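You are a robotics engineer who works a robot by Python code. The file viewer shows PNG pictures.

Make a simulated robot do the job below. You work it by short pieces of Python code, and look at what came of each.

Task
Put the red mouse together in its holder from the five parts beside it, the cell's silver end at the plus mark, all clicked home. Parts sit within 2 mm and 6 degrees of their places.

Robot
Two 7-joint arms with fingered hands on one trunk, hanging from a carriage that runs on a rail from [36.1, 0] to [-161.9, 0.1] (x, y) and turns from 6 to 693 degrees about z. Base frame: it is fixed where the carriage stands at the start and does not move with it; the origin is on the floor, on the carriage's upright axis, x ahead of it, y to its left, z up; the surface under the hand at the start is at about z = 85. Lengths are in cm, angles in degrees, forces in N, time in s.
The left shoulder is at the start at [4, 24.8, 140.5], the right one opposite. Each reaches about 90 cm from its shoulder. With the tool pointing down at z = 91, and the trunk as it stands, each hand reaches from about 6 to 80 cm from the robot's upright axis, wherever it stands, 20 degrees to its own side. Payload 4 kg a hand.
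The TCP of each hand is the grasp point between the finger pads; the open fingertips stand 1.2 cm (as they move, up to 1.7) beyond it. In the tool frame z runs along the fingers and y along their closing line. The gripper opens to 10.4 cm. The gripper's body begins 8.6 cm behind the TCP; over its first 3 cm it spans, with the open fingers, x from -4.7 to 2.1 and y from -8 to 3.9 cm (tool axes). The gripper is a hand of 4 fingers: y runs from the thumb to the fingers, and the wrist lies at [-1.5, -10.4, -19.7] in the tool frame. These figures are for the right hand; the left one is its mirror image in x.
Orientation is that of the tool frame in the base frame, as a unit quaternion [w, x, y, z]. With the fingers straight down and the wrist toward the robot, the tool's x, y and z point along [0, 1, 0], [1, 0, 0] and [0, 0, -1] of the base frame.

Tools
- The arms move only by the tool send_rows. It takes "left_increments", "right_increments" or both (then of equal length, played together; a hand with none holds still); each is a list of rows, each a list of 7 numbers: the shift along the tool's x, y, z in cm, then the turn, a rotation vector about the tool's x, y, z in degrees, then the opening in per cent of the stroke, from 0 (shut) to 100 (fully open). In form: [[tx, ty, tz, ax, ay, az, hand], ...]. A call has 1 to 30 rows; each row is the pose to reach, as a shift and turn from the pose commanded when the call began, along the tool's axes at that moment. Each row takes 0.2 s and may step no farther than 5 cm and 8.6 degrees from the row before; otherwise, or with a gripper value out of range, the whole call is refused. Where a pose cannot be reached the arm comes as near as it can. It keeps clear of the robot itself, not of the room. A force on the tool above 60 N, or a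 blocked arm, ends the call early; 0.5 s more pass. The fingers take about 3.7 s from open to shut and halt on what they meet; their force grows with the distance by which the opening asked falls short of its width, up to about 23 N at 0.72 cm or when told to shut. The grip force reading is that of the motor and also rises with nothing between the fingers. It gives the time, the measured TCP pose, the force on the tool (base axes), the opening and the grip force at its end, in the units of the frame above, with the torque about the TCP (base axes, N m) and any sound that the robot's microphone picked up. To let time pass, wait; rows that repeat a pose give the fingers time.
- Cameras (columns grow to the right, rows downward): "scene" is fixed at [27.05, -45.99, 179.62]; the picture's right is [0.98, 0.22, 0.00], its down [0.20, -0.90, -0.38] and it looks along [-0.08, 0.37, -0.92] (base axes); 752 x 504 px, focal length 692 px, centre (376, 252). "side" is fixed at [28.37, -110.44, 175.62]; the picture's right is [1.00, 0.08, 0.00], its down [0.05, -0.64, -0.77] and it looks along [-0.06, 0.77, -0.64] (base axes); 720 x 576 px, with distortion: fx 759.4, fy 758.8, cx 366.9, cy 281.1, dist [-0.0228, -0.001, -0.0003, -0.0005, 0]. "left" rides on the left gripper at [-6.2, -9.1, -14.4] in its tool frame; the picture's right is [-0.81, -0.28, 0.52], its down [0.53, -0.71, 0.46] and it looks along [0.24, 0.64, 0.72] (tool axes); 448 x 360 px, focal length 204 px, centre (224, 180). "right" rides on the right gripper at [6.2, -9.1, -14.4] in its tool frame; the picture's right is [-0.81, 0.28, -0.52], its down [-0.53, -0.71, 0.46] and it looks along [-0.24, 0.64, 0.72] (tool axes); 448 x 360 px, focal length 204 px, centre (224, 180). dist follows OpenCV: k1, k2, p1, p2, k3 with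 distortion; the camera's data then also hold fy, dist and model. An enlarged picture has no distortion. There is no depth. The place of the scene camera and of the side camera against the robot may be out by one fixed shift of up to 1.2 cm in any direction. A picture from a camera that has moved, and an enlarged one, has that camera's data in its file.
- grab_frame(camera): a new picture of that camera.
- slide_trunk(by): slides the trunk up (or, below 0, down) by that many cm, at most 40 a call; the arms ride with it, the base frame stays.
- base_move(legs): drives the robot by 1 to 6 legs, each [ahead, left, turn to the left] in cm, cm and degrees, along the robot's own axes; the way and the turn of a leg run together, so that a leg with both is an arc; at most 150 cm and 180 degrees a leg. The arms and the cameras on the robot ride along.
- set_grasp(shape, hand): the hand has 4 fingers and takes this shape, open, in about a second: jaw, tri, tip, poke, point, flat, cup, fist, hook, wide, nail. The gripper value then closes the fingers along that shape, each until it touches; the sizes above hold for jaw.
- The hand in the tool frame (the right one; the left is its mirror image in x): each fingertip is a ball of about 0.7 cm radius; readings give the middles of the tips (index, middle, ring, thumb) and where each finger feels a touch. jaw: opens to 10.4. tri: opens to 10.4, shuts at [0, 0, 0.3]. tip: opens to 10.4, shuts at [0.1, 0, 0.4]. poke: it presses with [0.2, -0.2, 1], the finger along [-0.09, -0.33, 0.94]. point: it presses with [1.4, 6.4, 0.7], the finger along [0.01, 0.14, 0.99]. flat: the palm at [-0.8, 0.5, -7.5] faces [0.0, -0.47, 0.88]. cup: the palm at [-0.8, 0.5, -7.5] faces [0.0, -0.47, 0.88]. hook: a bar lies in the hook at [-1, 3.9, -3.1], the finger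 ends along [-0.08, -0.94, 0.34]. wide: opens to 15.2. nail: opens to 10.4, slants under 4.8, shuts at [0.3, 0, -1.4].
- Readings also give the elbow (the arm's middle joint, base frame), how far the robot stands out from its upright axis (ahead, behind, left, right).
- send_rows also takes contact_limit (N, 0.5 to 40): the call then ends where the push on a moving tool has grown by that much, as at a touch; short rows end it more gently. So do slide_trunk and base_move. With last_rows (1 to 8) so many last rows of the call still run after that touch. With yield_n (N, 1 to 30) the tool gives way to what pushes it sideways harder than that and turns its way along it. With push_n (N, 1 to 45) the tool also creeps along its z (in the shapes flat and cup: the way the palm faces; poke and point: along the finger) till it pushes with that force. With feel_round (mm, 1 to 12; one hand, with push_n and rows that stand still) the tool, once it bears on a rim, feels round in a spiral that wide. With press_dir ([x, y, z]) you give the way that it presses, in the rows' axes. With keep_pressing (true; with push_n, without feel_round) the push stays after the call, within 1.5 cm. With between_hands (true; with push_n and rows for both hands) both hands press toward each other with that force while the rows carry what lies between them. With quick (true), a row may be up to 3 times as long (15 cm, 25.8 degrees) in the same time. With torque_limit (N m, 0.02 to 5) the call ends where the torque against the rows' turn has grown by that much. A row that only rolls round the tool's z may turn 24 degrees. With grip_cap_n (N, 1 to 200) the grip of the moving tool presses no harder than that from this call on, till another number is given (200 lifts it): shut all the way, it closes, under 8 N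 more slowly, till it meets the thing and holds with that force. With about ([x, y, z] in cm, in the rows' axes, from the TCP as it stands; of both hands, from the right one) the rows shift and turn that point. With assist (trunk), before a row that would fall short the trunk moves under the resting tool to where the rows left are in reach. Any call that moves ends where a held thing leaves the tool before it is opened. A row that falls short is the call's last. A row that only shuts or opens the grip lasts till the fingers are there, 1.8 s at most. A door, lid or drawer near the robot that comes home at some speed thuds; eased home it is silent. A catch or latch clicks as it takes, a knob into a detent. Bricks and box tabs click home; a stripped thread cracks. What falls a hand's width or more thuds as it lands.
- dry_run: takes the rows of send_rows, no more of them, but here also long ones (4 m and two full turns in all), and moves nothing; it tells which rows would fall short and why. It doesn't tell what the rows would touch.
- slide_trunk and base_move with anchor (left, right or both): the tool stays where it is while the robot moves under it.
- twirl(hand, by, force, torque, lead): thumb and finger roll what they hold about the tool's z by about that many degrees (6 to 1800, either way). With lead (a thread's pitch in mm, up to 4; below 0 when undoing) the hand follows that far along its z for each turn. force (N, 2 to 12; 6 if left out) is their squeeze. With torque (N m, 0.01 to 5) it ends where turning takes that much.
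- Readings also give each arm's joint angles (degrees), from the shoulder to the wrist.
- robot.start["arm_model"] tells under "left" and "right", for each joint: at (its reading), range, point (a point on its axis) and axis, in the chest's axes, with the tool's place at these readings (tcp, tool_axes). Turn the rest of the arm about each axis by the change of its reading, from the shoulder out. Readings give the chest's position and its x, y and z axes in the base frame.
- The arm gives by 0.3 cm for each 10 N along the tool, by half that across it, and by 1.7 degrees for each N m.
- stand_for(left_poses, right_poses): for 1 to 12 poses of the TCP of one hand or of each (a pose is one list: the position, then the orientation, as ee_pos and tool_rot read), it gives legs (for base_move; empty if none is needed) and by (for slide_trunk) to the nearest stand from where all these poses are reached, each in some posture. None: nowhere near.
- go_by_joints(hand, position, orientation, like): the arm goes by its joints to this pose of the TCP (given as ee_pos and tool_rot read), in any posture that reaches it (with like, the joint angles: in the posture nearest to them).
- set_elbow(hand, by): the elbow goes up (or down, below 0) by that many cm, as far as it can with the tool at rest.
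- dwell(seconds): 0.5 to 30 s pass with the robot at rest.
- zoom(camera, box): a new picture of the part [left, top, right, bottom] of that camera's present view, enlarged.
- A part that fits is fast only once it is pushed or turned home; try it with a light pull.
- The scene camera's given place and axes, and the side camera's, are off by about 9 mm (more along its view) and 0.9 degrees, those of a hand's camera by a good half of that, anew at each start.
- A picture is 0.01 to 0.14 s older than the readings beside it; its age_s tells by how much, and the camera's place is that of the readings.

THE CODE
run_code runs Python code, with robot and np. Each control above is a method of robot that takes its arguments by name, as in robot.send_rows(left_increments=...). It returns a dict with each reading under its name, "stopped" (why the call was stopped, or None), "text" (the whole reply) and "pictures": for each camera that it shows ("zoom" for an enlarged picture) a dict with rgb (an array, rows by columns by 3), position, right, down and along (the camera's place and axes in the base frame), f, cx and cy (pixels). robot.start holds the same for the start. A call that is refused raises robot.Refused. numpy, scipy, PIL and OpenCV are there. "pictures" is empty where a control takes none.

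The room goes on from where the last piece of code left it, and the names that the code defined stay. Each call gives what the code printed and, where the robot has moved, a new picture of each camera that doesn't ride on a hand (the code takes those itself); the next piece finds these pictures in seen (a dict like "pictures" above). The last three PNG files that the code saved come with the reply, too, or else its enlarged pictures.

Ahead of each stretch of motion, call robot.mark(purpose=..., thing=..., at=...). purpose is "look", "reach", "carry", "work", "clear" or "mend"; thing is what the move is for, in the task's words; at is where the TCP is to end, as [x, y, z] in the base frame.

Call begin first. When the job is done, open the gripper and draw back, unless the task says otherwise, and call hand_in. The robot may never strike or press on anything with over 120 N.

Request:
begin()

```text
The code runs in /workdir/runs/start0.
time: 0.0
left_ee_pos: [45.86, -1.99, 107.58]
left_tool_rot: [0.0, 0.707, 0.707, 0.0]
left_ft_force: [-1.0, 0.5, -0.1]
left_wrist_torque: [-0.04, -0.01, 0.01]
left_width: 10.37
left_grip_force: 0.1
left_shape: jaw
left_fingertips: [[-0.53, 5.76, 0.32], [1.04, 5.86, 0.43], [2.78, 5.99, -0.02], [0.05, -5.92, 0.25]]
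left_joint angles: [25.6, 8.4, -51.7, 113.1, -3.8, -99.5, 51.5]
left_elbow: [19.86, 27.04, 111.78]
right_ee_pos: [44.08, -46.87, 115.94]
right_tool_rot: [0.0, 0.707, 0.707, 0.0]
right_ft_force: [-0.2, 0.1, 0.0]
right_wrist_torque: [0.0, -0.03, -0.01]
right_width: 10.38
right_grip_force: 0.1
right_shape: jaw
right_fingertips: [[0.66, 5.85, 0.23], [-1.02, 5.95, 0.34], [-2.82, 5.92, -0.02], [0.0, -5.9, 0.16]]
right_joint angles: [-6.9, 133.5, -29.7, 122.3, 69.2, -6.8, 57.9]
right_elbow: [9.18, -49.48, 161.25]
trunk travel left (down, up): [-52.7, 23.6]
robot x, y, heading: [-0.04, 0.0, -0.2]
stands out: [53.5, 9.4, 34.7, 56.9]
chest position: [-0.03, 0.02, 140.48]
chest axes: [[1.0, 0.0, 0.0], [0.0, 1.0, 0.0], [0.0, 0.0, 1.0]]
at 0 s; pictures: scene, side
```

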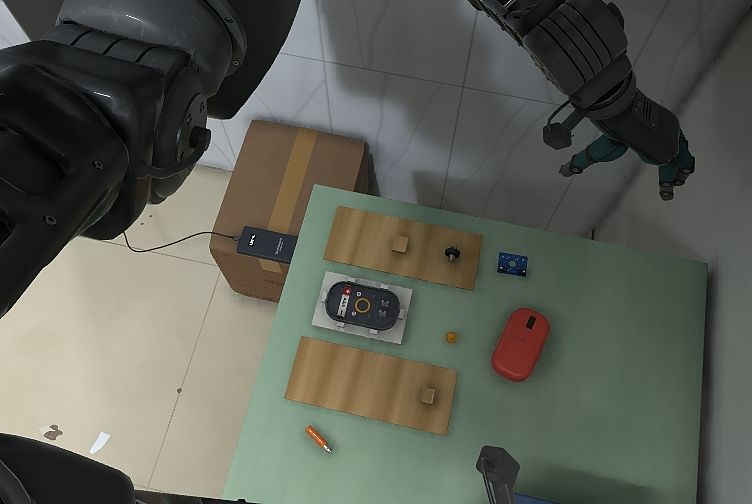

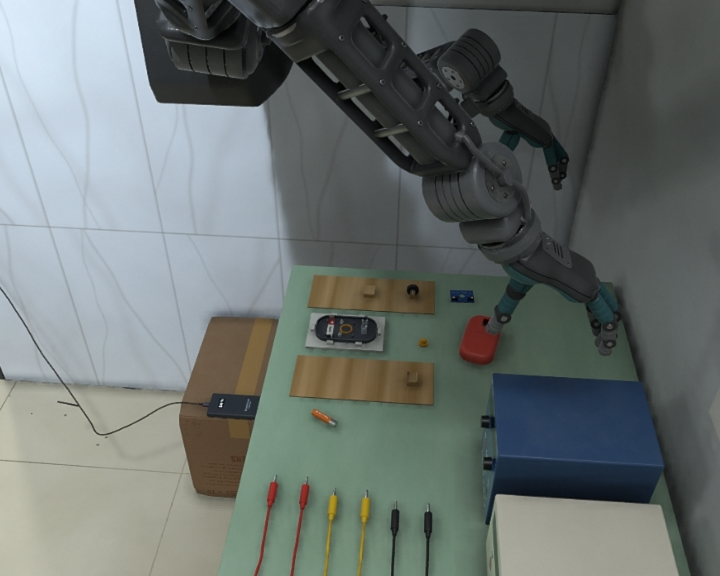

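```python
from PIL import Image
import os
print(robot.start.keys())
for k,v in robot.start['pictures'].items():
    print(k,{a:b for a,b in v.items() if a!='rgb'})
def Z(cam,box,name):
    r=robot.zoom(camera=cam,box=box)
    p=r['pictures']['zoom']
    Image.fromarray(p['rgb']).save(name)
    print(name,p['rgb'].shape,{a:b for a,b in p.items() if a!='rgb'})
    return p
z1=Z('scene',[300,255,425,355],'z1.png')
z2=Z('scene',[425,220,550,300],'z2.png')
z3=Z('scene',[430,295,560,395],'z3.png')
```

```text
dict_keys(['stopped', 'text', 'time', 'left_ee_pos', 'left_tool_rot', 'left_ft_force', 'left_wrist_torque', 'left_width', 'left_grip_force', 'left_shape', 'left_fingertips', 'left_joint angles', 'left_elbow', 'right_ee_pos', 'right_tool_rot', 'right_ft_force', 'right_wrist_torque', 'right_width', 'right_grip_force', 'right_shape', 'right_fingertips', 'right_joint angles', 'right_elbow', 'trunk travel left (down, up)', 'robot x, y, heading', 'stands out', 'chest position', 'chest axes', 'pictures', 'arm_model'])
scene {'position': array([ 27.05, -45.99, 179.62]), 'right': array([0.976 , 0.2177, 0.    ]), 'down': array([ 0.2012, -0.9021, -0.3818]), 'along': array([-0.0831,  0.3726, -0.9243]), 'f': 692.4, 'cx': 376.0, 'cy': 252.0, 'age_s': 0.054}
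right {'position': array([ 34.8 , -40.46, 130.2 ]), 'right': array([ 0.275 , -0.8098,  0.5183]), 'down': array([-0.7143, -0.5329, -0.4537]), 'along': array([ 0.6436, -0.2454, -0.7249]), 'f': 204.1, 'cx': 224.0, 'cy': 180.0, 'age_s': 0.031}
left {'position': array([ 36.88,  -8.  , 121.84]), 'right': array([-0.2741, -0.8094, -0.5194]), 'down': array([-0.7133,  0.5333, -0.4547]), 'along': array([ 0.645 ,  0.2458, -0.7235]), 'f': 204.1, 'cx': 224.0, 'cy': 180.0, 'age_s': 0.056}
side {'position': array([  28.37, -110.44,  175.62]), 'right': array([0.9969, 0.0784, 0.    ]), 'down': array([ 0.0502, -0.6382, -0.7683]), 'along': array([-0.0603,  0.7659, -0.6401]), 'f': 759.4, 'cx': 366.9, 'cy': 281.1, 'fy': 758.8, 'dist': array([-0.0228, -0.001 , -0.0003, -0.0005,  0.    ]), 'model': 'radial', 'age_s': 0.036}
z1.png (504, 752, 3) {'position': array([ 27.05, -45.99, 179.62]), 'right': array([0.976 , 0.2177, 0.    ]), 'down': array([ 0.2012, -0.9021, -0.3818]), 'along': array([-0.0831,  0.3726, -0.9243]), 'f': 3489.5, 'cx': 444.0, 'cy': -15.1, 'age_s': 0.054}
z2.png (504, 752, 3) {'position': array([ 27.05, -45.99, 179.62]), 'right': array([0.976 , 0.2177, 0.    ]), 'down': array([ 0.2012, -0.9021, -0.3818]), 'along': array([-0.0831,  0.3726, -0.9243]), 'f': 4165.3, 'cx': -294.8, 'cy': 203.9, 'age_s': 0.054}
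z3.png (504, 752, 3) {'position': array([ 27.05, -45.99, 179.62]), 'right': array([0.976 , 0.2177, 0.    ]), 'down': array([ 0.2012, -0.9021, -0.3818]), 'along': array([-0.0831,  0.3726, -0.9243]), 'f': 3489.5, 'cx': -223.8, 'cy': -216.7, 'age_s': 0.054}
at 0 s; pictures: z1.png, z2.png, z3.png
```

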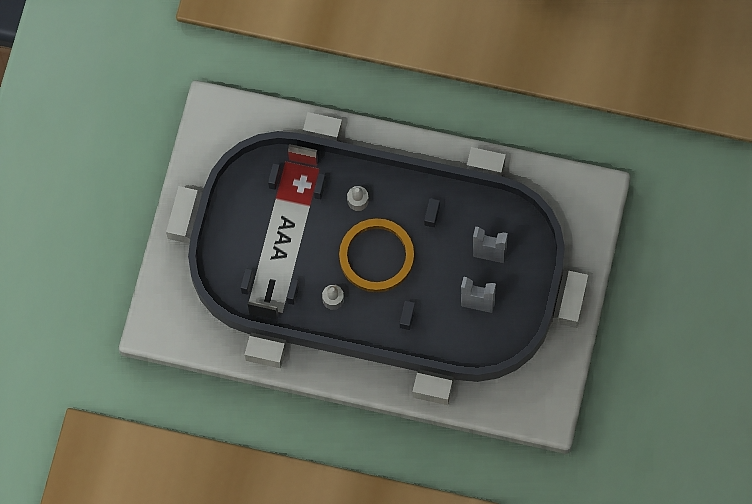

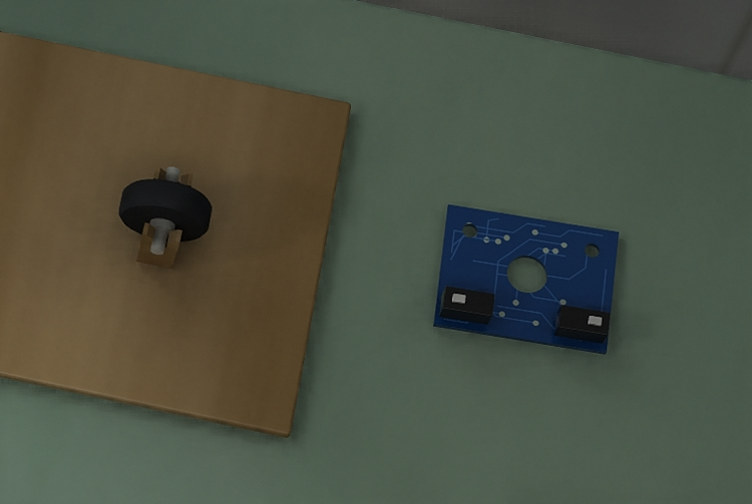

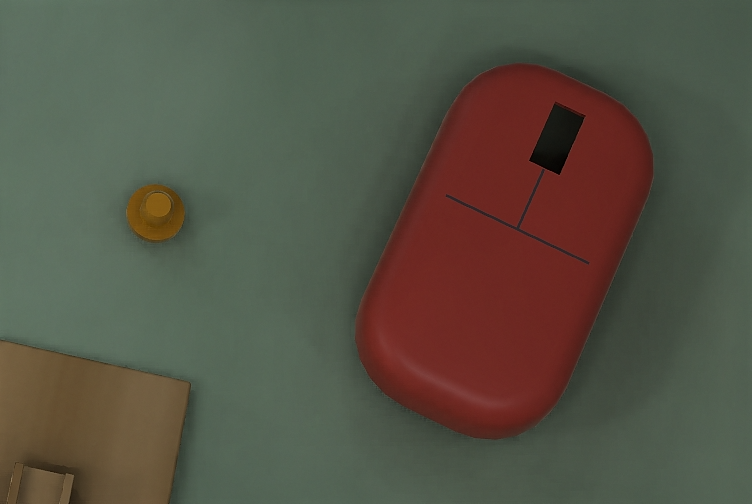

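```python
z4=Z('scene',[270,400,380,474],'z4.png')
z5=Z('side',[295,290,395,370],'z5.png')
z6=Z('side',[390,265,510,375],'z6.png')
```

```text
z4.png (504, 752, 3) {'position': array([ 27.05, -45.99, 179.62]), 'right': array([0.976 , 0.2177, 0.    ]), 'down': array([ 0.2012, -0.9021, -0.3818]), 'along': array([-0.0831,  0.3726, -0.9243]), 'f': 4715.6, 'cx': 723.4, 'cy': -1008.0, 'age_s': 0.054}
z5.png (579, 720, 3) {'position': array([  28.37, -110.44,  175.62]), 'right': array([0.9969, 0.0784, 0.    ]), 'down': array([ 0.0502, -0.6382, -0.7683]), 'along': array([-0.0603,  0.7659, -0.6401]), 'f': 5467.6, 'cx': 517.5, 'cy': -63.3, 'age_s': 0.036}
z6.png (579, 720, 3) {'position': array([  28.37, -110.44,  175.62]), 'right': array([0.9969, 0.0784, 0.    ]), 'down': array([ 0.0502, -0.6382, -0.7683]), 'along': array([-0.0603,  0.7659, -0.6401]), 'f': 3987.0, 'cx': -77.0, 'cy': 84.4, 'age_s': 0.036}
at 0 s; pictures: z4.png, z5.png, z6.png
```

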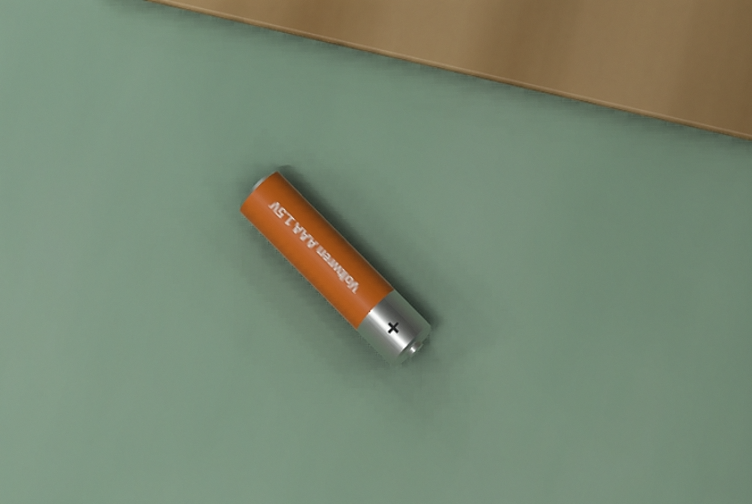

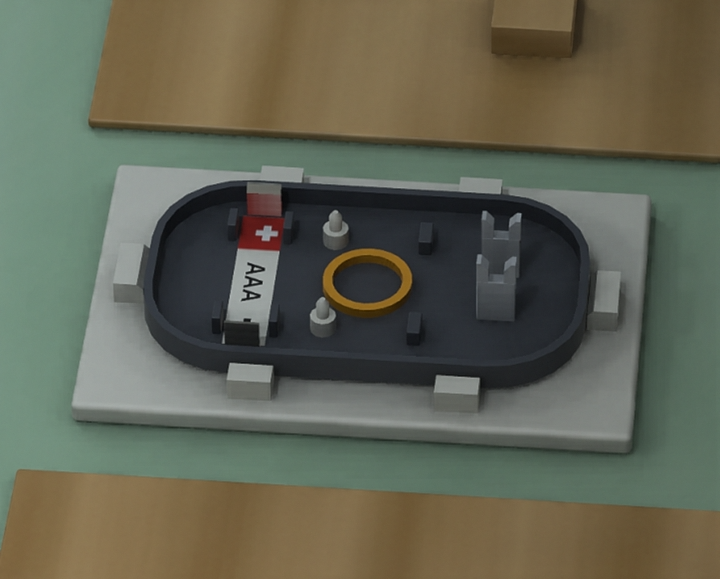

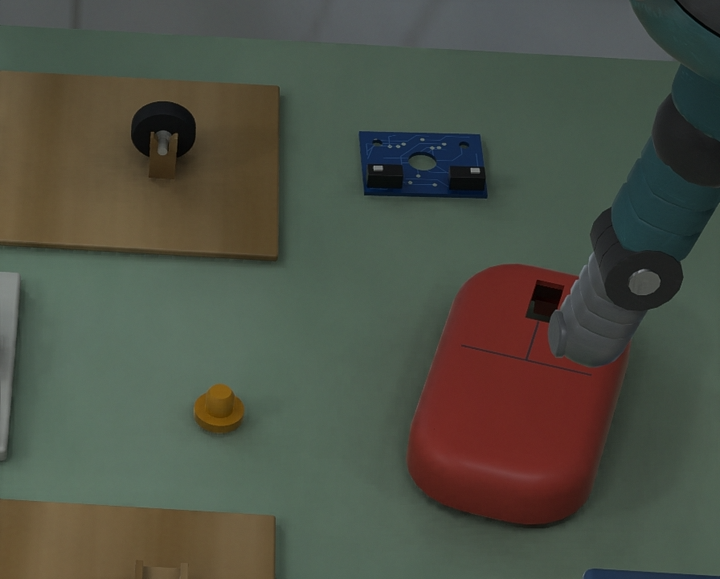

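```python
for c in ['left','right']:
    p=robot.grab_frame(camera=c)['pictures'][c]
    Image.fromarray(p['rgb']).resize((896,720),Image.LANCZOS).save(c+'.png')
z7=Z('scene',[270,195,570,445],'z7.png')
import json
print(robot.start['arm_model'])
```

```text
z7.png (504, 752, 3) {'position': array([ 27.05, -45.99, 179.62]), 'right': array([0.976 , 0.2177, 0.    ]), 'down': array([ 0.2012, -0.9021, -0.3818]), 'along': array([-0.0831,  0.3726, -0.9243]), 'f': 1395.8, 'cx': 287.3, 'cy': 114.9, 'age_s': 0.054}
{'left': {'at': [25.62, 8.42, -51.69, 113.09, -3.82, -99.47, 51.45], 'range': [[-66.0, 170.0], [-23.0, 147.0], [-147.0, 147.0], [2.0, 144.0], [-164.0, 164.0], [-115.0, 115.0], [-172.0, 172.0]], 'point': [[4.0, 17.65, 0.0], [4.0, 24.83, 0.0], [8.16, 26.25, -8.68], [19.75, 27.19, -28.43], [26.11, 17.99, -25.12], [35.48, -0.45, -13.15], [38.79, -0.45, -17.54]], 'axis': [[0.0, -1.0, 0.0], [0.9017, 0.0, 0.4324], [-0.4278, -0.1465, 0.8919], [-0.6682, -0.6133, -0.4212], [-0.3921, 0.7714, -0.5011], [-0.6246, -0.6232, -0.4706], [-0.6016, -0.0003, 0.7988]], 'slides': [False, False, False, False, False, False, False], 'tcp': [45.92, -1.94, -32.87], 'tool_axes': [[-0.0002, 1.0, 0.0002], [1.0, 0.0002, -0.0002], [-0.0002, 0.0002, -1.0]]}, 'right': {'at': [-6.9, 133.47, -29.73, 122.33, 69.24, -6.76, 57.85], 'range': [[-66.0, 170.0], [-23.0, 147.0], [-147.0, 147.0], [2.0, 144.0], [-164.0, 164.0], [-115.0, 115.0], [-172.0, 172.0]], 'point': [[4.0, -17.65, 0.0], [4.0, -24.83, 0.0], [4.8, -31.89, 6.65], [9.2, -49.43, 20.74], [18.05, -50.75, 13.26], [33.53, -48.36, -4.79], [36.84, -48.36, -9.18]], 'axis': [[0.0, -1.0, 0.0], [-0.9928, 0.0, 0.1201], [0.0826, -0.7257, 0.683], [0.568, 0.5974, 0.5661], [0.6477, 0.0999, -0.7553], [0.6761, -0.5323, 0.5094], [0.6019, 0.0002, -0.7986]], 'slides':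 [False, False, False, False, False, False, False], 'tcp': [43.98, -46.86, -24.51], 'tool_axes': [[0.0001, 1.0, 0.0003], [1.0, -0.0001, 0.0001], [0.0001, 0.0003, -1.0]]}}
at 0 s; pictures: left.png, right.png, z7.png
```

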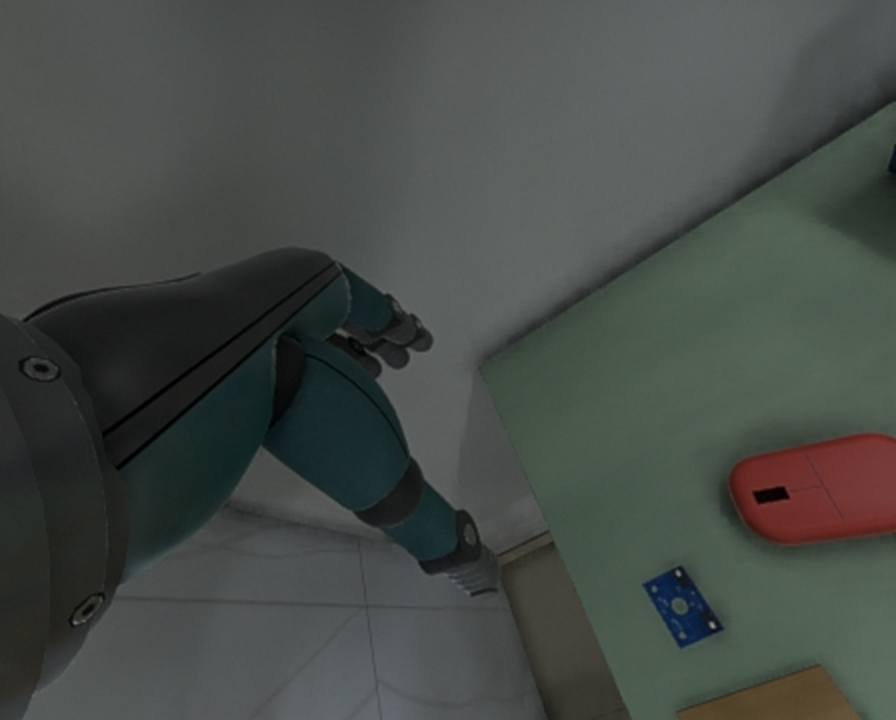

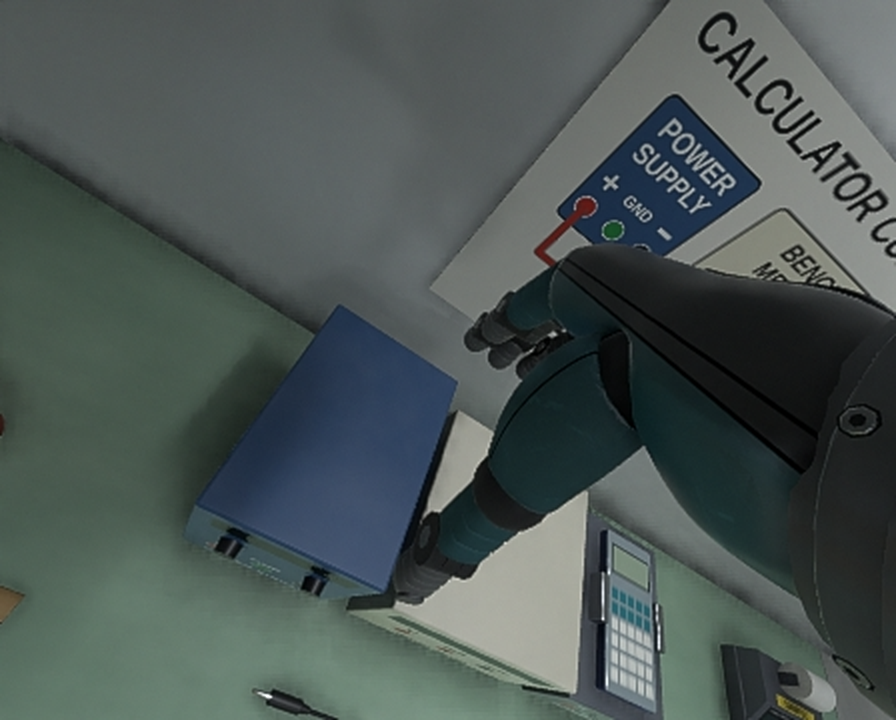

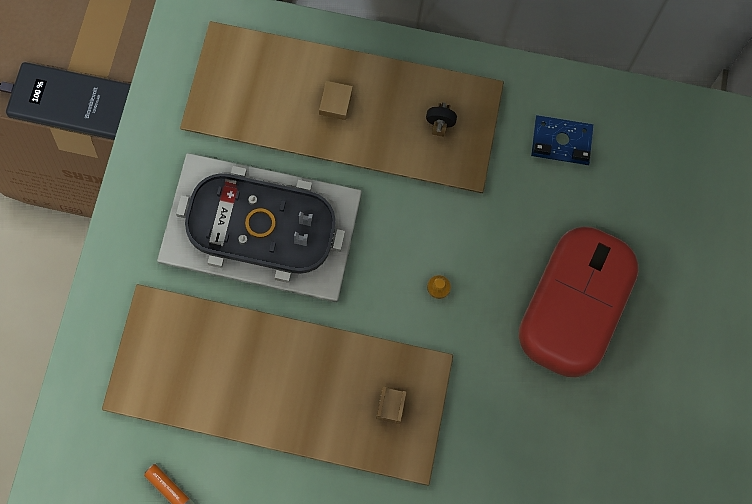

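```python
import cv2
from scipy.spatial.transform import Rotation as Rot
from scipy.optimize import least_squares
np.set_printoptions(precision=3,suppress=True,linewidth=160)
def Z(cam,box,name=None):
    r=robot.zoom(camera=cam,box=[float(b) for b in box])
    p=r['pictures']['zoom']
    if name: Image.fromarray(p['rgb']).save(name)
    return p
def ray(p,u,v):
    d=p['along']+p['right']*(u-p['cx'])/p['f']+p['down']*(v-p['cy'])/p.get('fy',p['f'])
    return np.array(p['position'],float),d/np.linalg.norm(d)
def onz(p,u,v,z):
    o,d=ray(p,u,v); return o+d*(z-o[2])/d[2]
def proj(p,X):
    d=np.asarray(X,float)-p['position']
    zz=d@p['along']
    return np.stack([p['cx']+p['f']*(d@p['right'])/zz,p['cy']+p.get('fy',p['f'])*(d@p['down'])/zz],-1)
def tri(*obs):
    A=np.zeros((3,3));b=np.zeros(3);rs=[]
    for p,u,v in obs:
        o,d=ray(p,u,v);M=np.eye(3)-np.outer(d,d);A+=M;b+=M@o;rs.append((o,M))
    X=np.linalg.solve(A,b)
    return X,[round(float(np.linalg.norm(M@(X-o))),3) for o,M in rs]
print('ring',tri((z1,376.5,253),(z5,367,279)))
print('pin1',tri((z1,357.5,188),(z5,335,212)))
print('pin2',tri((z1,332.5,287),(z5,322,299)))
print('board hole',tri((z2,526.5,274),(z6,422.5,161)))
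print('lens top',tri((z3,158,204),(z6,220,392)))
print('wheel',tri((z2,166,193),(z6,164,110)))
a=Z('scene',[400,370,460,420],'a.png')
b=Z('side',[395,325,455,395],'b.png')
c=Z('side',[355,270,435,310],'c.png')
```

```text
ring (array([ 18.018, -16.824,  86.586]), [0.589, 0.589])
pin1 (array([ 17.121, -15.291,  87.259]), [0.599, 0.599])
pin2 (array([ 17.111, -18.244,  87.209]), [0.587, 0.587])
board hole (array([37.88 , -5.707, 85.867]), [0.522, 0.522])
lens top (array([ 31.142, -18.442,  86.613]), [0.503, 0.503])
wheel (array([28.934, -6.505, 88.197]), [0.527, 0.527])
at 0 s; pictures: a.png, b.png, c.png
```

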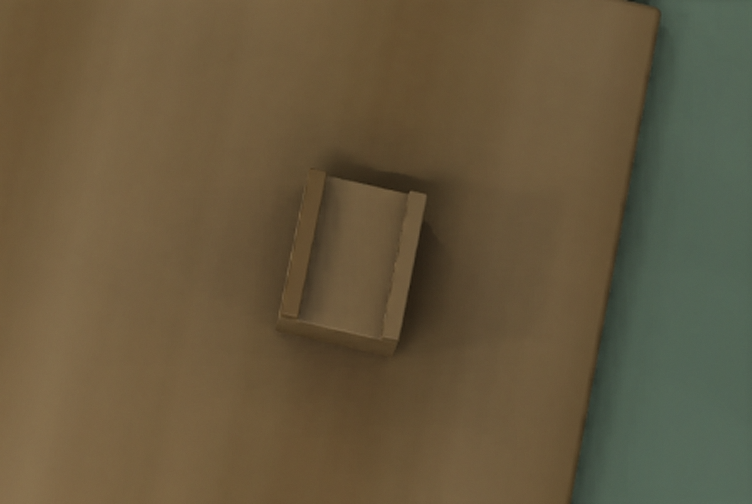

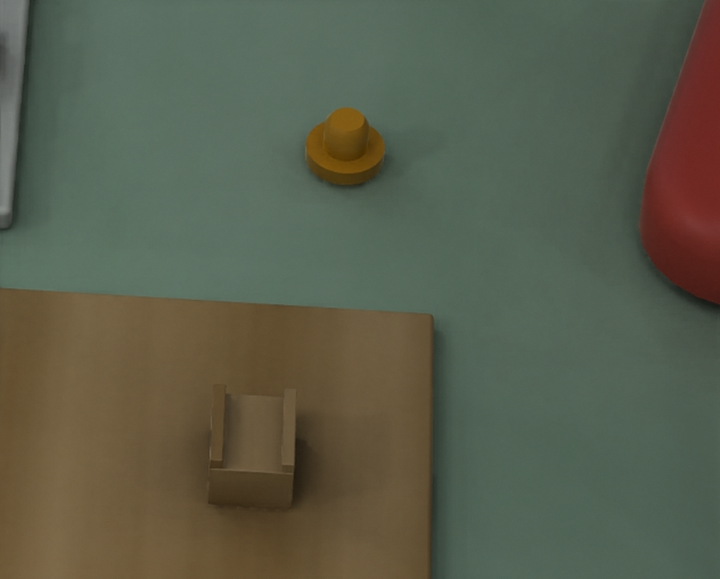

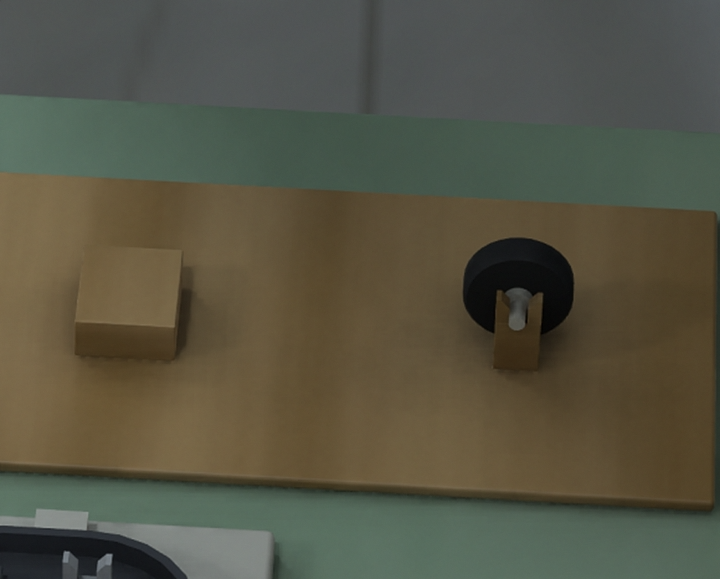

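```python
def Rq(q): return Rot.from_quat([q[1],q[2],q[3],q[0]]).as_matrix()
def tips(r,h='left'):
    return np.array(r[h+'_ee_pos'])+np.array(r[h+'_fingertips'])@Rq(r[h+'_tool_rot']).T
S0=robot.start
print(tips(S0),tips(S0,'right'))
def show(p,name,pts=None,gain=1.0,px=None):
    im=np.clip(255*(p['rgb']/255.)**(1/gain),0,255).astype(np.uint8).copy()
    if pts is not None:
        for u,v in np.atleast_2d(proj(p,pts)):
            if abs(u)<5000 and abs(v)<5000: cv2.drawMarker(im,(int(round(u-.5)),int(round(v-.5))),(255,0,255),cv2.MARKER_CROSS,9,1)
    if px is not None:
        for u,v in px: cv2.drawMarker(im,(int(round(u-.5)),int(round(v-.5))),(0,255,0),cv2.MARKER_CROSS,9,1)
    if name: Image.fromarray(im).save(name)
    return im
f1=Z('scene',[550,125,700,225]);show(f1,'a.png',tips(S0),1.6)
f2=Z('side',[480,270,630,380]);show(f2,'b.png',tips(S0,'right'),1.6)
f3=Z('side',[490,120,590,200]);show(f3,'c.png',tips(S0),1.6)
print(S0['left_tool_rot'],S0['left_ee_pos'])
r=robot.grab_frame(camera='left');print(r['text'])
```

```text
[[ 51.62  -2.52 107.26]
 [ 51.72  -0.95 107.15]
 [ 51.85   0.79 107.6 ]
 [ 39.94  -1.94 107.33]] [[ 49.93 -46.21 115.71]
 [ 50.03 -47.89 115.6 ]
 [ 50.   -49.69 115.96]
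 [ 38.18 -46.87 115.78]]
[0.0, 0.707, 0.707, 0.0] [45.86, -1.99, 107.58]
taken
at 0 s; pictures: a.png, b.png, c.png
```

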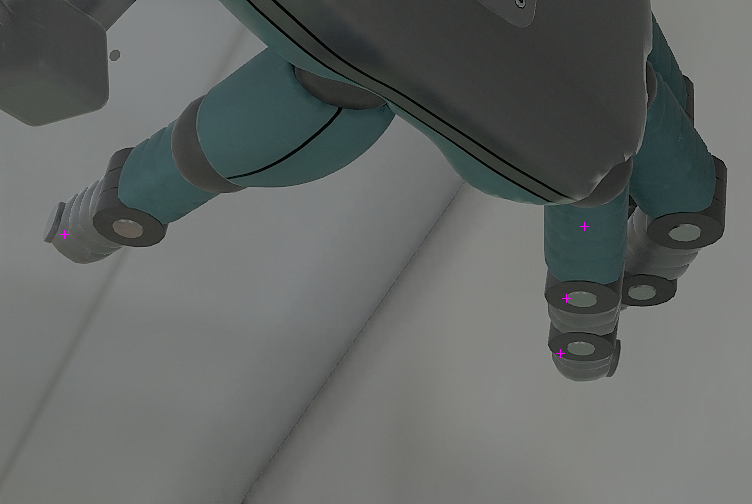

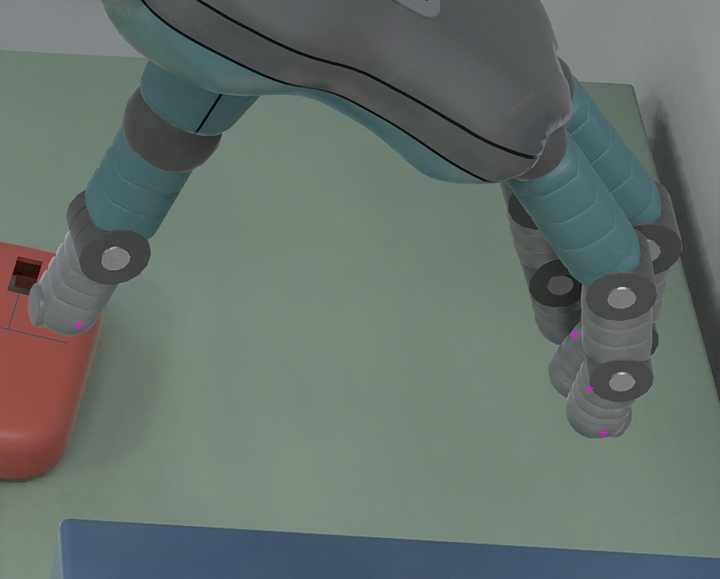

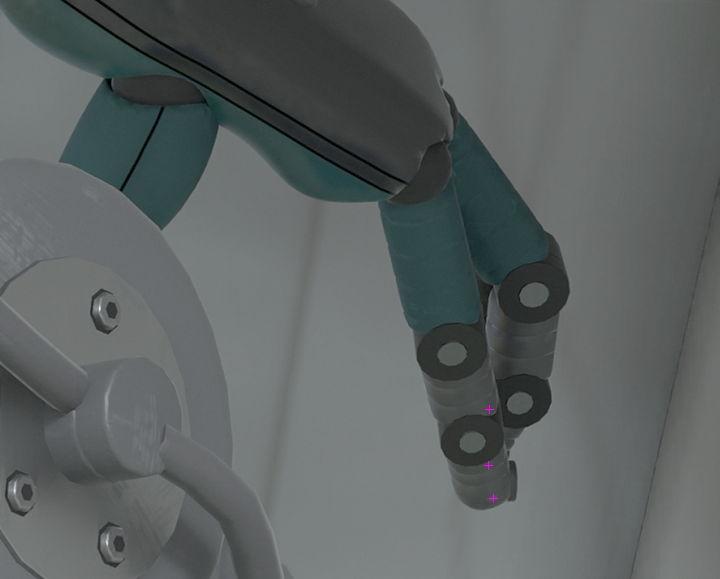

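```python
print('cell',onz(z4,260,186,86),onz(z4,414,349,86))
print('shell',onz(z3,557,138,88),onz(z3,518,229,88))
print('board',onz(z2,470,230,85.6),onz(z2,592,250,85.6))
print('base',onz(z1,192,82,86),onz(z1,630,171,86),onz(z1,571,447,86),onz(z1,120,349,86))
def Ryaw(a):
    a=np.radians(a); y=np.array([np.cos(a),np.sin(a),0]); z=np.array([0,0,-1.]); return np.stack([np.cross(y,z),y,z],1)
def qR(R):
    q=Rot.from_matrix(R).as_quat(); return [float(q[3]),float(q[0]),float(q[1]),float(q[2])]
AM=S0['arm_model']
def FK(h,q,chest=np.array([0,0,140.48])):
    m=AM[h];R=np.eye(3);t=np.zeros(3);P=[]
    for i in range(7):
        p=np.array(m['point'][i]);a=np.array(m['axis'][i])
        P.append(R@p+t+chest)
        Ri=Rot.from_rotvec(a/np.linalg.norm(a)*np.radians(q[i]-m['at'][i])).as_matrix()
        t=R@(p-Ri@p)+t;R=R@Ri
    return R@np.array(m['tcp'])+t+chest,R@np.array(m['tool_axes']).T,P
def IK(h,pos,R,q0,chest=np.array([0,0,140.48])):
    rg=np.array(AM[h]['range'])
    def f(q):
        p,Rr,_=FK(h,q,chest)
        return np.r_[p-pos,np.degrees(Rot.from_matrix(Rr@R.T).as_rotvec())*.5,(q-q0)*.002]
    s=least_squares(f,np.clip(q0,rg[:,0]+1,rg[:,1]-1),bounds=(rg[:,0],rg[:,1]))
    return s.x,np.linalg.norm(s.fun[:6])
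poses=[((31,-18.4,86.5),0),((18,-16.8,87.5),0),((37.9,-5.7,86.5),-93),((28.9,-6.5,88),-2),((21.3,-17,88),-2),((15.5,-35,86.5),-125),((15.4,-17,87.5),-2),((40.5,-17,87),-12),((18,-17,88),-92)]
for cx in [0,-10,-20]:
    ch=np.array([cx,0,140.48]);print(cx)
    for p,a in poses:
        q=np.array(AM['left']['at'])
        for s in np.linspace(0.2,1,5):
            q,e=IK('left',np.array(p)*s+(1-s)*np.array([45,-2,107]),Ryaw(a*s),q,ch)
        print(p,a,q.round(0),round(e,2),FK('left',q,ch)[2][3].round(0))
print(robot.stand_for(left_poses=[list(p)+qR(Ryaw(a)) for p,a in poses])['text'])
```

```text
cell [ 15.307 -34.73   86.   ] [ 18.972 -37.053  86.   ]
shell [ 41.865 -14.634  88.   ] [ 41.181 -17.399  88.   ]
board [36.929 -4.705 85.6  ] [39.901 -4.579 85.6  ]
base [ 12.231 -12.767  86.   ] [ 25.034 -12.682  86.   ] [ 25.04  -20.919  86.   ] [ 12.22  -20.912  86.   ]
0
(31, -18.4, 86.5) 0 [ 12.  -9. -76.  78. -27. -81.  79.] 0.0 [ 11.  17. 110.]
(18, -16.8, 87.5) 0 [  2.  -3. -87.  90. -35. -91.  85.] 0.0 [  5.  20. 108.]
(37.9, -5.7, 86.5) -93 [ 31.  20. -69.  86.  61. -52. -44.] 0.0 [ 21.  33. 114.]
(28.9, -6.5, 88) -2 [  6.  13. -73. 104. -26. -82.  73.] 0.0 [  8.  29. 108.]
(21.3, -17, 88) -2 [  5.  -3. -84.  90. -32. -88.  81.] 0.0 [  7.  20. 108.]
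(15.5, -35, 86.5) -125 [ 28. -23. -90.  56.  57. -51. -52.] 2.31 [ 17.   9. 115.]
(15.4, -17, 87.5) -2 [  1.  -3. -89.  90. -36. -91.  86.] 0.0 [  4.  20. 108.]
(40.5, -17, 87) -12 [ 21.  -6. -69.  75. -15. -68.  62.] 0.0 [ 16.  19. 111.]
(18, -17, 88) -92 [ 25.  12. -90. 100.  28. -52.  -4.] 0.0 [ 18.  28. 111.]
-10
(31, -18.4, 86.5) 0 [ 21. -13. -68.  66. -21. -73.  74.] 0.0 [  6.  15. 112.]
(18, -16.8, 87.5) 0 [  9.  -5. -78.  85. -28. -84.  79.] 0.0 [ -0.  19. 109.]
(37.9, -5.7, 86.5) -93 [ 35.   8. -57.  63.  66. -58. -61.] 0.0 [ 14.  27. 115.]
(28.9, -6.5, 88) -2 [ 13.   8. -64.  95. -18. -76.  66.] 0.0 [  3.  27. 109.]
(21.3, -17, 88) -2 [ 12.  -5. -75.  84. -25. -82.  75.] 0.0 [  1.  19. 109.]
(15.5, -35, 86.5) -125 [ 39. -23. -90.  48.  74. -49. -63.] 3.93 [ 12.   9. 118.]
(15.4, -17, 87.5) -2 [  7.  -4. -80.  87. -30. -85.  79.] 0.0 [ -1.  20. 109.]
(40.5, -17, 87) -12 [ 30. -13. -62.  55.  -9. -58.  56.] 0.0 [ 11.  15. 115.]
(18, -17, 88) -92 [ 28.   9. -79.  90.  42. -52. -20.] 0.0 [ 10.  27. 112.]
-20
(31, -18.4, 86.5) 0 [ 33. -21. -61.  43. -16. -60.  70.] 0.0 [  1.  11. 117.]
(18, -16.8, 87.5) 0 [ 17.  -8. -69.  76. -22. -77.  73.] 0.0 [ -6.  17. 111.]
(37.9, -5.7, 86.5) -93 [ 54. -14. -38.  11.  67. -58. -91.] 0.63 [ 11.  15. 124.]
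(28.9, -6.5, 88) -2 [ 22.   2. -58.  79. -12. -68.  59.] 0.0 [ -2.  24. 111.]
(21.3, -17, 88) -2 [ 20. -10. -67.  72. -19. -74.  70.] 0.0 [ -4.  17. 111.]
(15.5, -35, 86.5) -125 [ 47. -23. -90.  40.  88. -48. -74.] 6.66 [  5.   9. 121.]
(15.4, -17, 87.5) -2 [ 15.  -7. -71.  79. -23. -78.  73.] 0.0 [ -7.  18. 110.]
(40.5, -17, 87) -12 [ 54. -23. -89.  20.  27. -38.  60.] 1.31 [  7.   9. 124.]
(18, -17, 88) -92 [ 32.   2. -68.  74.  52. -54. -38.] 0.0 [  2.  23. 113.]
legs: [[0.0, 0.0, -15.0]]
by: -10.0
at 0 s; pictures: scene, side
```

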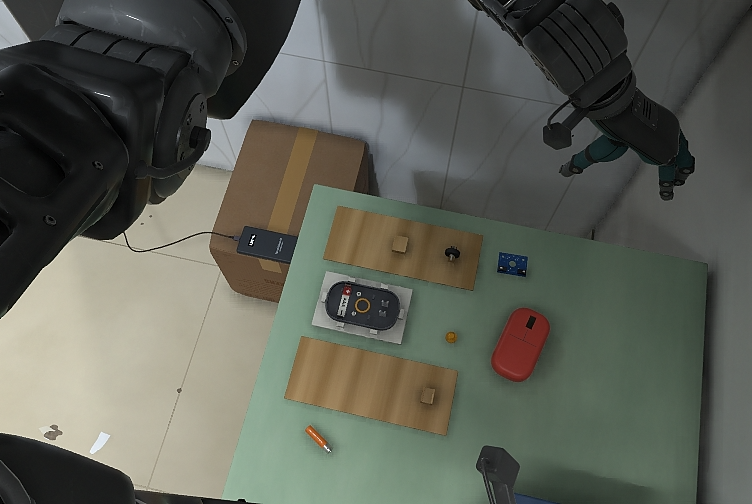

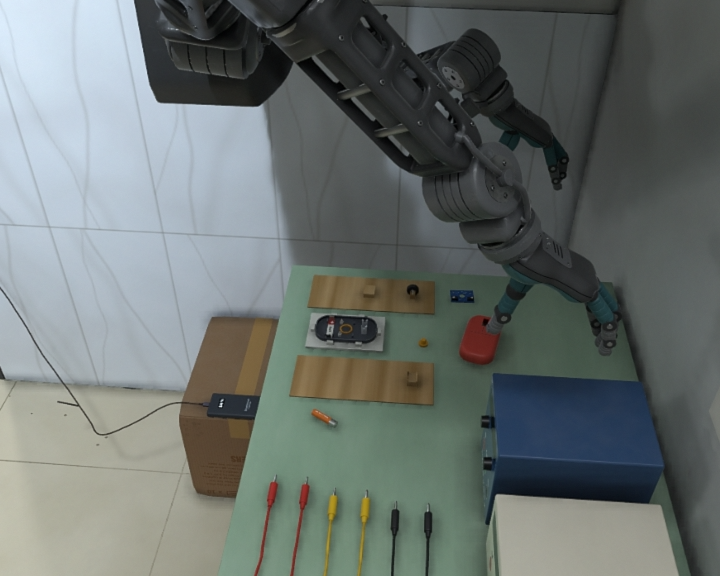

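```python
def mosaic(cam,box,k=6):
    base=robot.grab_frame(camera=cam)['pictures'][cam]
    H,W=base['rgb'].shape[:2]
    l,t,r_,b=box; w=W/k;h=H/k
    out=np.zeros((int((b-t)*k),int((r_-l)*k),3),np.uint8)
    M={a:np.array(base[a],float) for a in ['position','right','down','along']}
    M.update(f=base['f']*k,cx=(base['cx']-l)*k,cy=(base['cy']-t)*k,cam=cam)
    nx=max(1,int(np.ceil((r_-l-w)/(w*.9)))+1);ny=max(1,int(np.ceil((b-t-h)/(h*.9)))+1)
    for y in np.linspace(t,max(t,b-h),ny):
        for x in np.linspace(l,max(l,r_-w),nx):
            p=Z(cam,[x,y,min(W,x+w),min(H,y+h)])
            s=M['f']/p['f']
            A=np.array([[s,0,M['cx']-.5-s*(p['cx']-.5)],[0,s,M['cy']-.5-s*(p['cy']-.5)]])
            im=cv2.warpAffine(p['rgb'],A,out.shape[1::-1],flags=cv2.INTER_CUBIC,borderMode=cv2.BORDER_REPLICATE)
            m=cv2.warpAffine(np.ones(p['rgb'].shape[:2],np.uint8),A,out.shape[1::-1],flags=cv2.INTER_NEAREST)>0
            out[m]=im[m]
    M['rgb']=out
    return M
Msc=mosaic('scene',[270,180,570,470]);Msd=mosaic('side',[280,260,520,440])
ML0=mosaic('left',[300,205,448,360])
show(ML0,'a.png',gain=1.6)
MR0=mosaic('right',[0,240,200,360],4)
show(MR0,'b.png',gain=1.6)
MLf=mosaic('left',[150,130,290,310],5)
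show(MLf,'c.png',tips(S0),gain=1.6)
print(ML0['rgb'].shape,MR0['rgb'].shape,MLf['rgb'].shape)
```

```text
(930, 888, 3) (480, 800, 3) (900, 700, 3)
at 0 s; pictures: a.png, b.png, c.png
```

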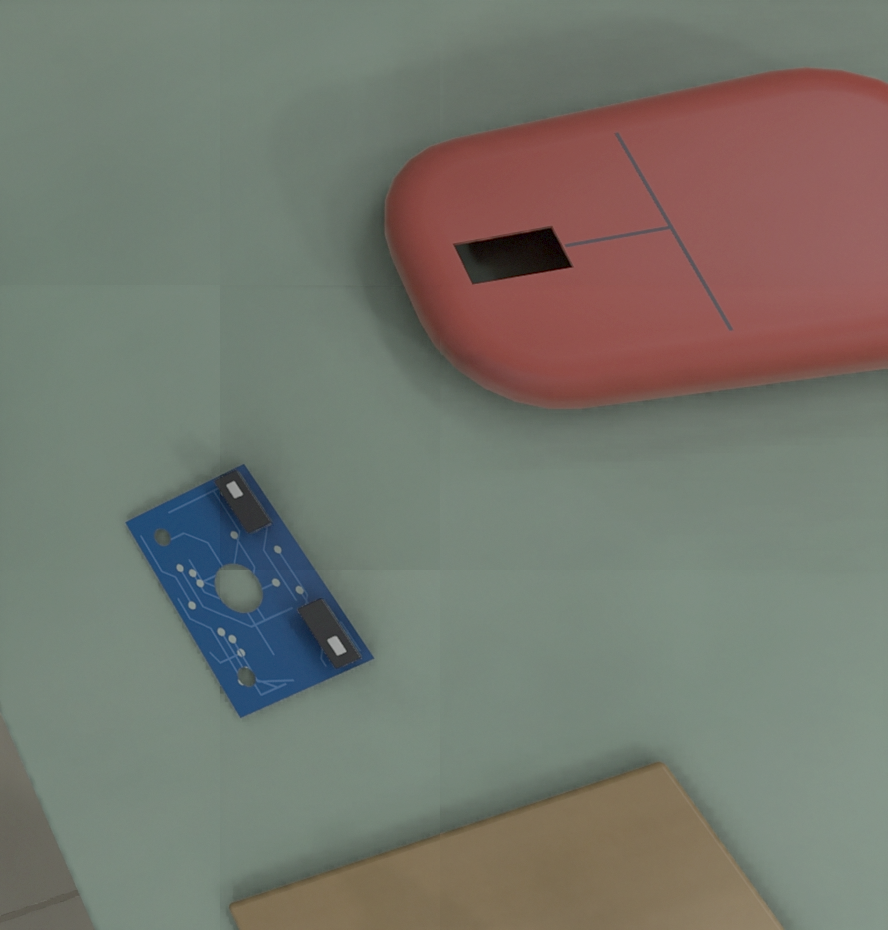

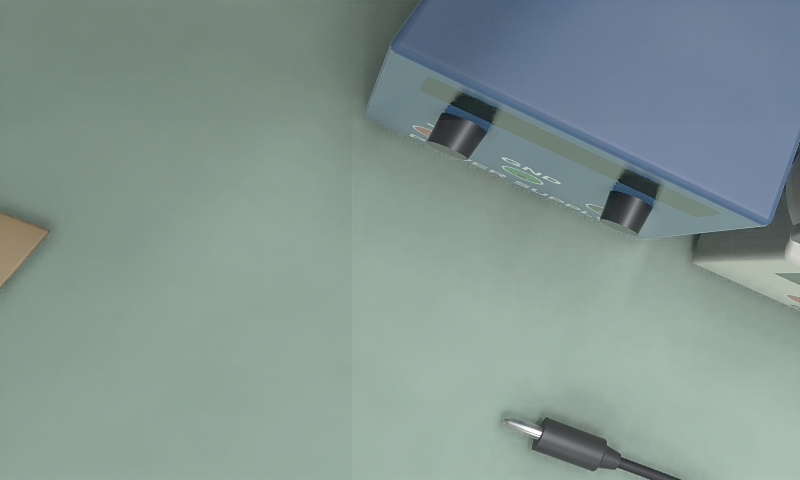

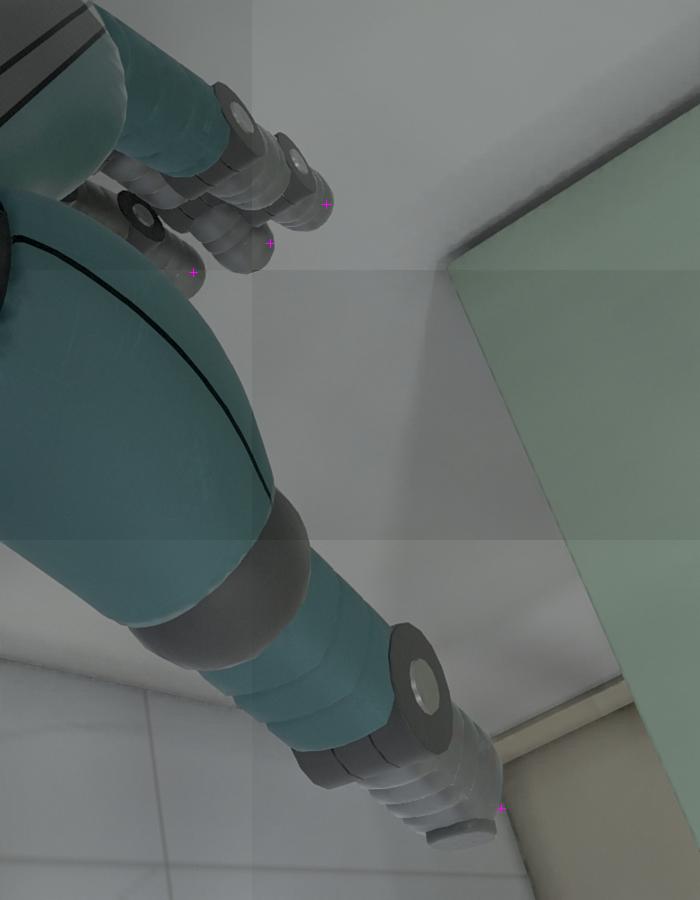

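```python
for p,c_ in [(z1,'scene'),(z2,'scene'),(z3,'scene'),(z4,'scene'),(z7,'scene'),(f1,'scene'),(z5,'side'),(z6,'side'),(f2,'side'),(f3,'side')]: p['cam']=c_
zb,zc=b,c; zb['cam']='side';zc['cam']='side'; za=a; za['cam']='scene'
ML0['pose']=MLf['pose']='p0'
OBS=[];KN=[]
def ob(n,*l):
    for p,u,v in l: OBS.append((n,p,u,v))
ob('plus',(z1,302,184),(z5,266.5,233))
ob('ring',(z1,376.5,253),(z5,367.5,279))
ob('blkNL',(z1,265,349),(z5,251,373)); ob('blkNR',(z1,433,385),(z5,457,384))
ob('bh1',(z2,470,230),(z6,377,142),(ML0,247,677));ob('bh2',(z2,592,250),(z6,464,145),(ML0,162,537));ob('bh0',(z2,526.5,274),(z6,422.5,161),(ML0,238.5,588))
ob('bc1',(z2,448,205),(z6,360,131.5),(ML0,241,717));ob('bc2',(z2,619,232),(z6,480,134),(ML0,126,523))
ob('sw1',(z2,459,298),(z6,378,167.5),(ML0,337,645));ob('sw2',(z2,595,320.5),(z6,475.5,170),(ML0,235,489))
ob('shT',(z3,518,229),(z6,527,359.5),(ML0,670,228));ob('shL',(z3,446,195.5),(z6,461,345.5),(ML0,732,330));ob('shR',(z3,589,263),(z6,592,374.5),(ML0,616,133))
ob('sl1',(z3,555,101),(z6,536,280),(ML0,472,284));ob('sl2',(z3,586,115),(z6,564,285.5),(ML0,453,244));ob('sl3',(z3,529,160),(z6,526,318),(ML0,573,267))
ob('w1',(z2,351,103),(z6,280,86),(ML0,231,906));ob('w2',(z2,290,433),(z6,278,257),(ML0,662,763))
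ob('w3',(z1,177,18),(z5,89,122));ob('w4',(z1,68,408),(z5,17,470));ob('w5',(z3,191,382),(z6,275,516))
T0=tips(S0);TR0=tips(S0,'right')
KN+= [(T0[0],MLf,305,202,.08),(T0[1],MLf,242,242,.08),(T0[2],MLf,175,272,.08),(T0[3],MLf,455,783,.1),
      (T0[0],f1,583,351,.1),(T0[3],f1,80,233,.1),(T0[0],f3,482,480,.1),(TR0[3],f2,68,303,.15),(TR0[2],f2,598,407,.15),(TR0[1],f2,579,368,.15)]
CAL={'scene':np.zeros(6),'side':np.zeros(6),'left':np.zeros(6)};PO={}
def cor(p,cal=None,po=None):
    cal=CAL if cal is None else cal; po=PO if po is None else po
    d=cal[p['cam']]
    if p.get('pose') in po: d=d+po[p['pose']]
    if '_R' not in p:
        U,_,Vt=np.linalg.svd(np.stack([p['right'],p['down'],p['along']],1));p['_R']=U@Vt
    R=p['_R'];R2=R@Rot.from_rotvec(np.radians(d[3:])).as_matrix()
    q=dict(p);q.update(position=p['position']+R@d[:3],right=R2[:,0],down=R2[:,1],along=R2[:,2]);return q
LEVEL=[['w1','w2','w3','w4','w5'],['bh0','bh1','bh2','bc1','bc2'],['blkNL','blkNR'],['shT','shL','shR']]
def BA(verbose=True):
    global CAL,PO,PT
    names=sorted({o[0] for o in OBS});ps=sorted({o[1]['pose'] for o in OBS if 'pose' in o[1]})
    X0=np.array([tri(*[(cor(p),u,v) for n,p,u,v in OBS if n==m])[0] for m in names])
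    cams=list(CAL)
    def un(x):
        cal={c:x[6*i:6*i+6] for i,c in enumerate(cams)};k=6*len(cams)
        po={c:x[k+6*i:k+6*i+6] for i,c in enumerate(ps)};k+=6*len(ps)
        return cal,po,dict(zip(names,x[k:].reshape(-1,3)))
    def f(x):
        cal,po,P=un(x);r=[];ca={}
        def C(p):
            if id(p) not in ca: ca[id(p)]=cor(p,cal,po)
            return ca[id(p)]
        for n,p,u,v in OBS: r+=list((proj(C(p),P[n])-[u,v])/1.2)
        for X,p,u,v,s in KN:
            q=C(p);r+=list((proj(q,X)-[u,v])*((X-q['position'])@q['along'])/q['f']/s)
        for c in cams:
            s=(.5,.5) if c=='left' else (1.1,.9)
            r+=list(cal[c][:3]/s[0])+list(cal[c][3:]/s[1])
        for c in ps: r+=list(po[c][:3]/.04)+list(po[c][3:]/.08)
        for L in LEVEL:
            z=np.array([P[n][2] for n in L]);r+=list((z-z.mean())/.02)
        for n,z,s in ZK: r.append((P[n][2]-z)/s)
        return np.array(r)
    x0=np.r_[np.concatenate([CAL[c] for c in cams]),np.zeros(6*len(ps)),X0.ravel()]
    s=least_squares(f,x0,loss='soft_l1',f_scale=2)
    CAL,PO,PT=un(s.x)
    sd=un(np.sqrt(np.diag(np.linalg.inv(s.jac.T@s.jac))))[2]
    if verbose:
        print(CAL,PO)
        for n in names: print(n,PT[n],sd[n].round(2),[tuple((s.fun[2*i:2*i+2]*1.2).round(1).tolist()) for i,o in enumerate(OBS) if o[0]==n])
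        print('KN',s.fun[2*len(OBS):2*len(OBS)+2*len(KN)].round(1))
ZK=[]
BA()
```

```text
Traceback (most recent call last):
  File "code8", line 3, in <module>
    zb,zc=b,c; zb['cam']='side';zc['cam']='side'; za=a; za['cam']='scene'
                                                        ~~^^^^^^^
TypeError: 'int' object does not support item assignment
at 0 s; pictures: none, as the robot has not moved
```

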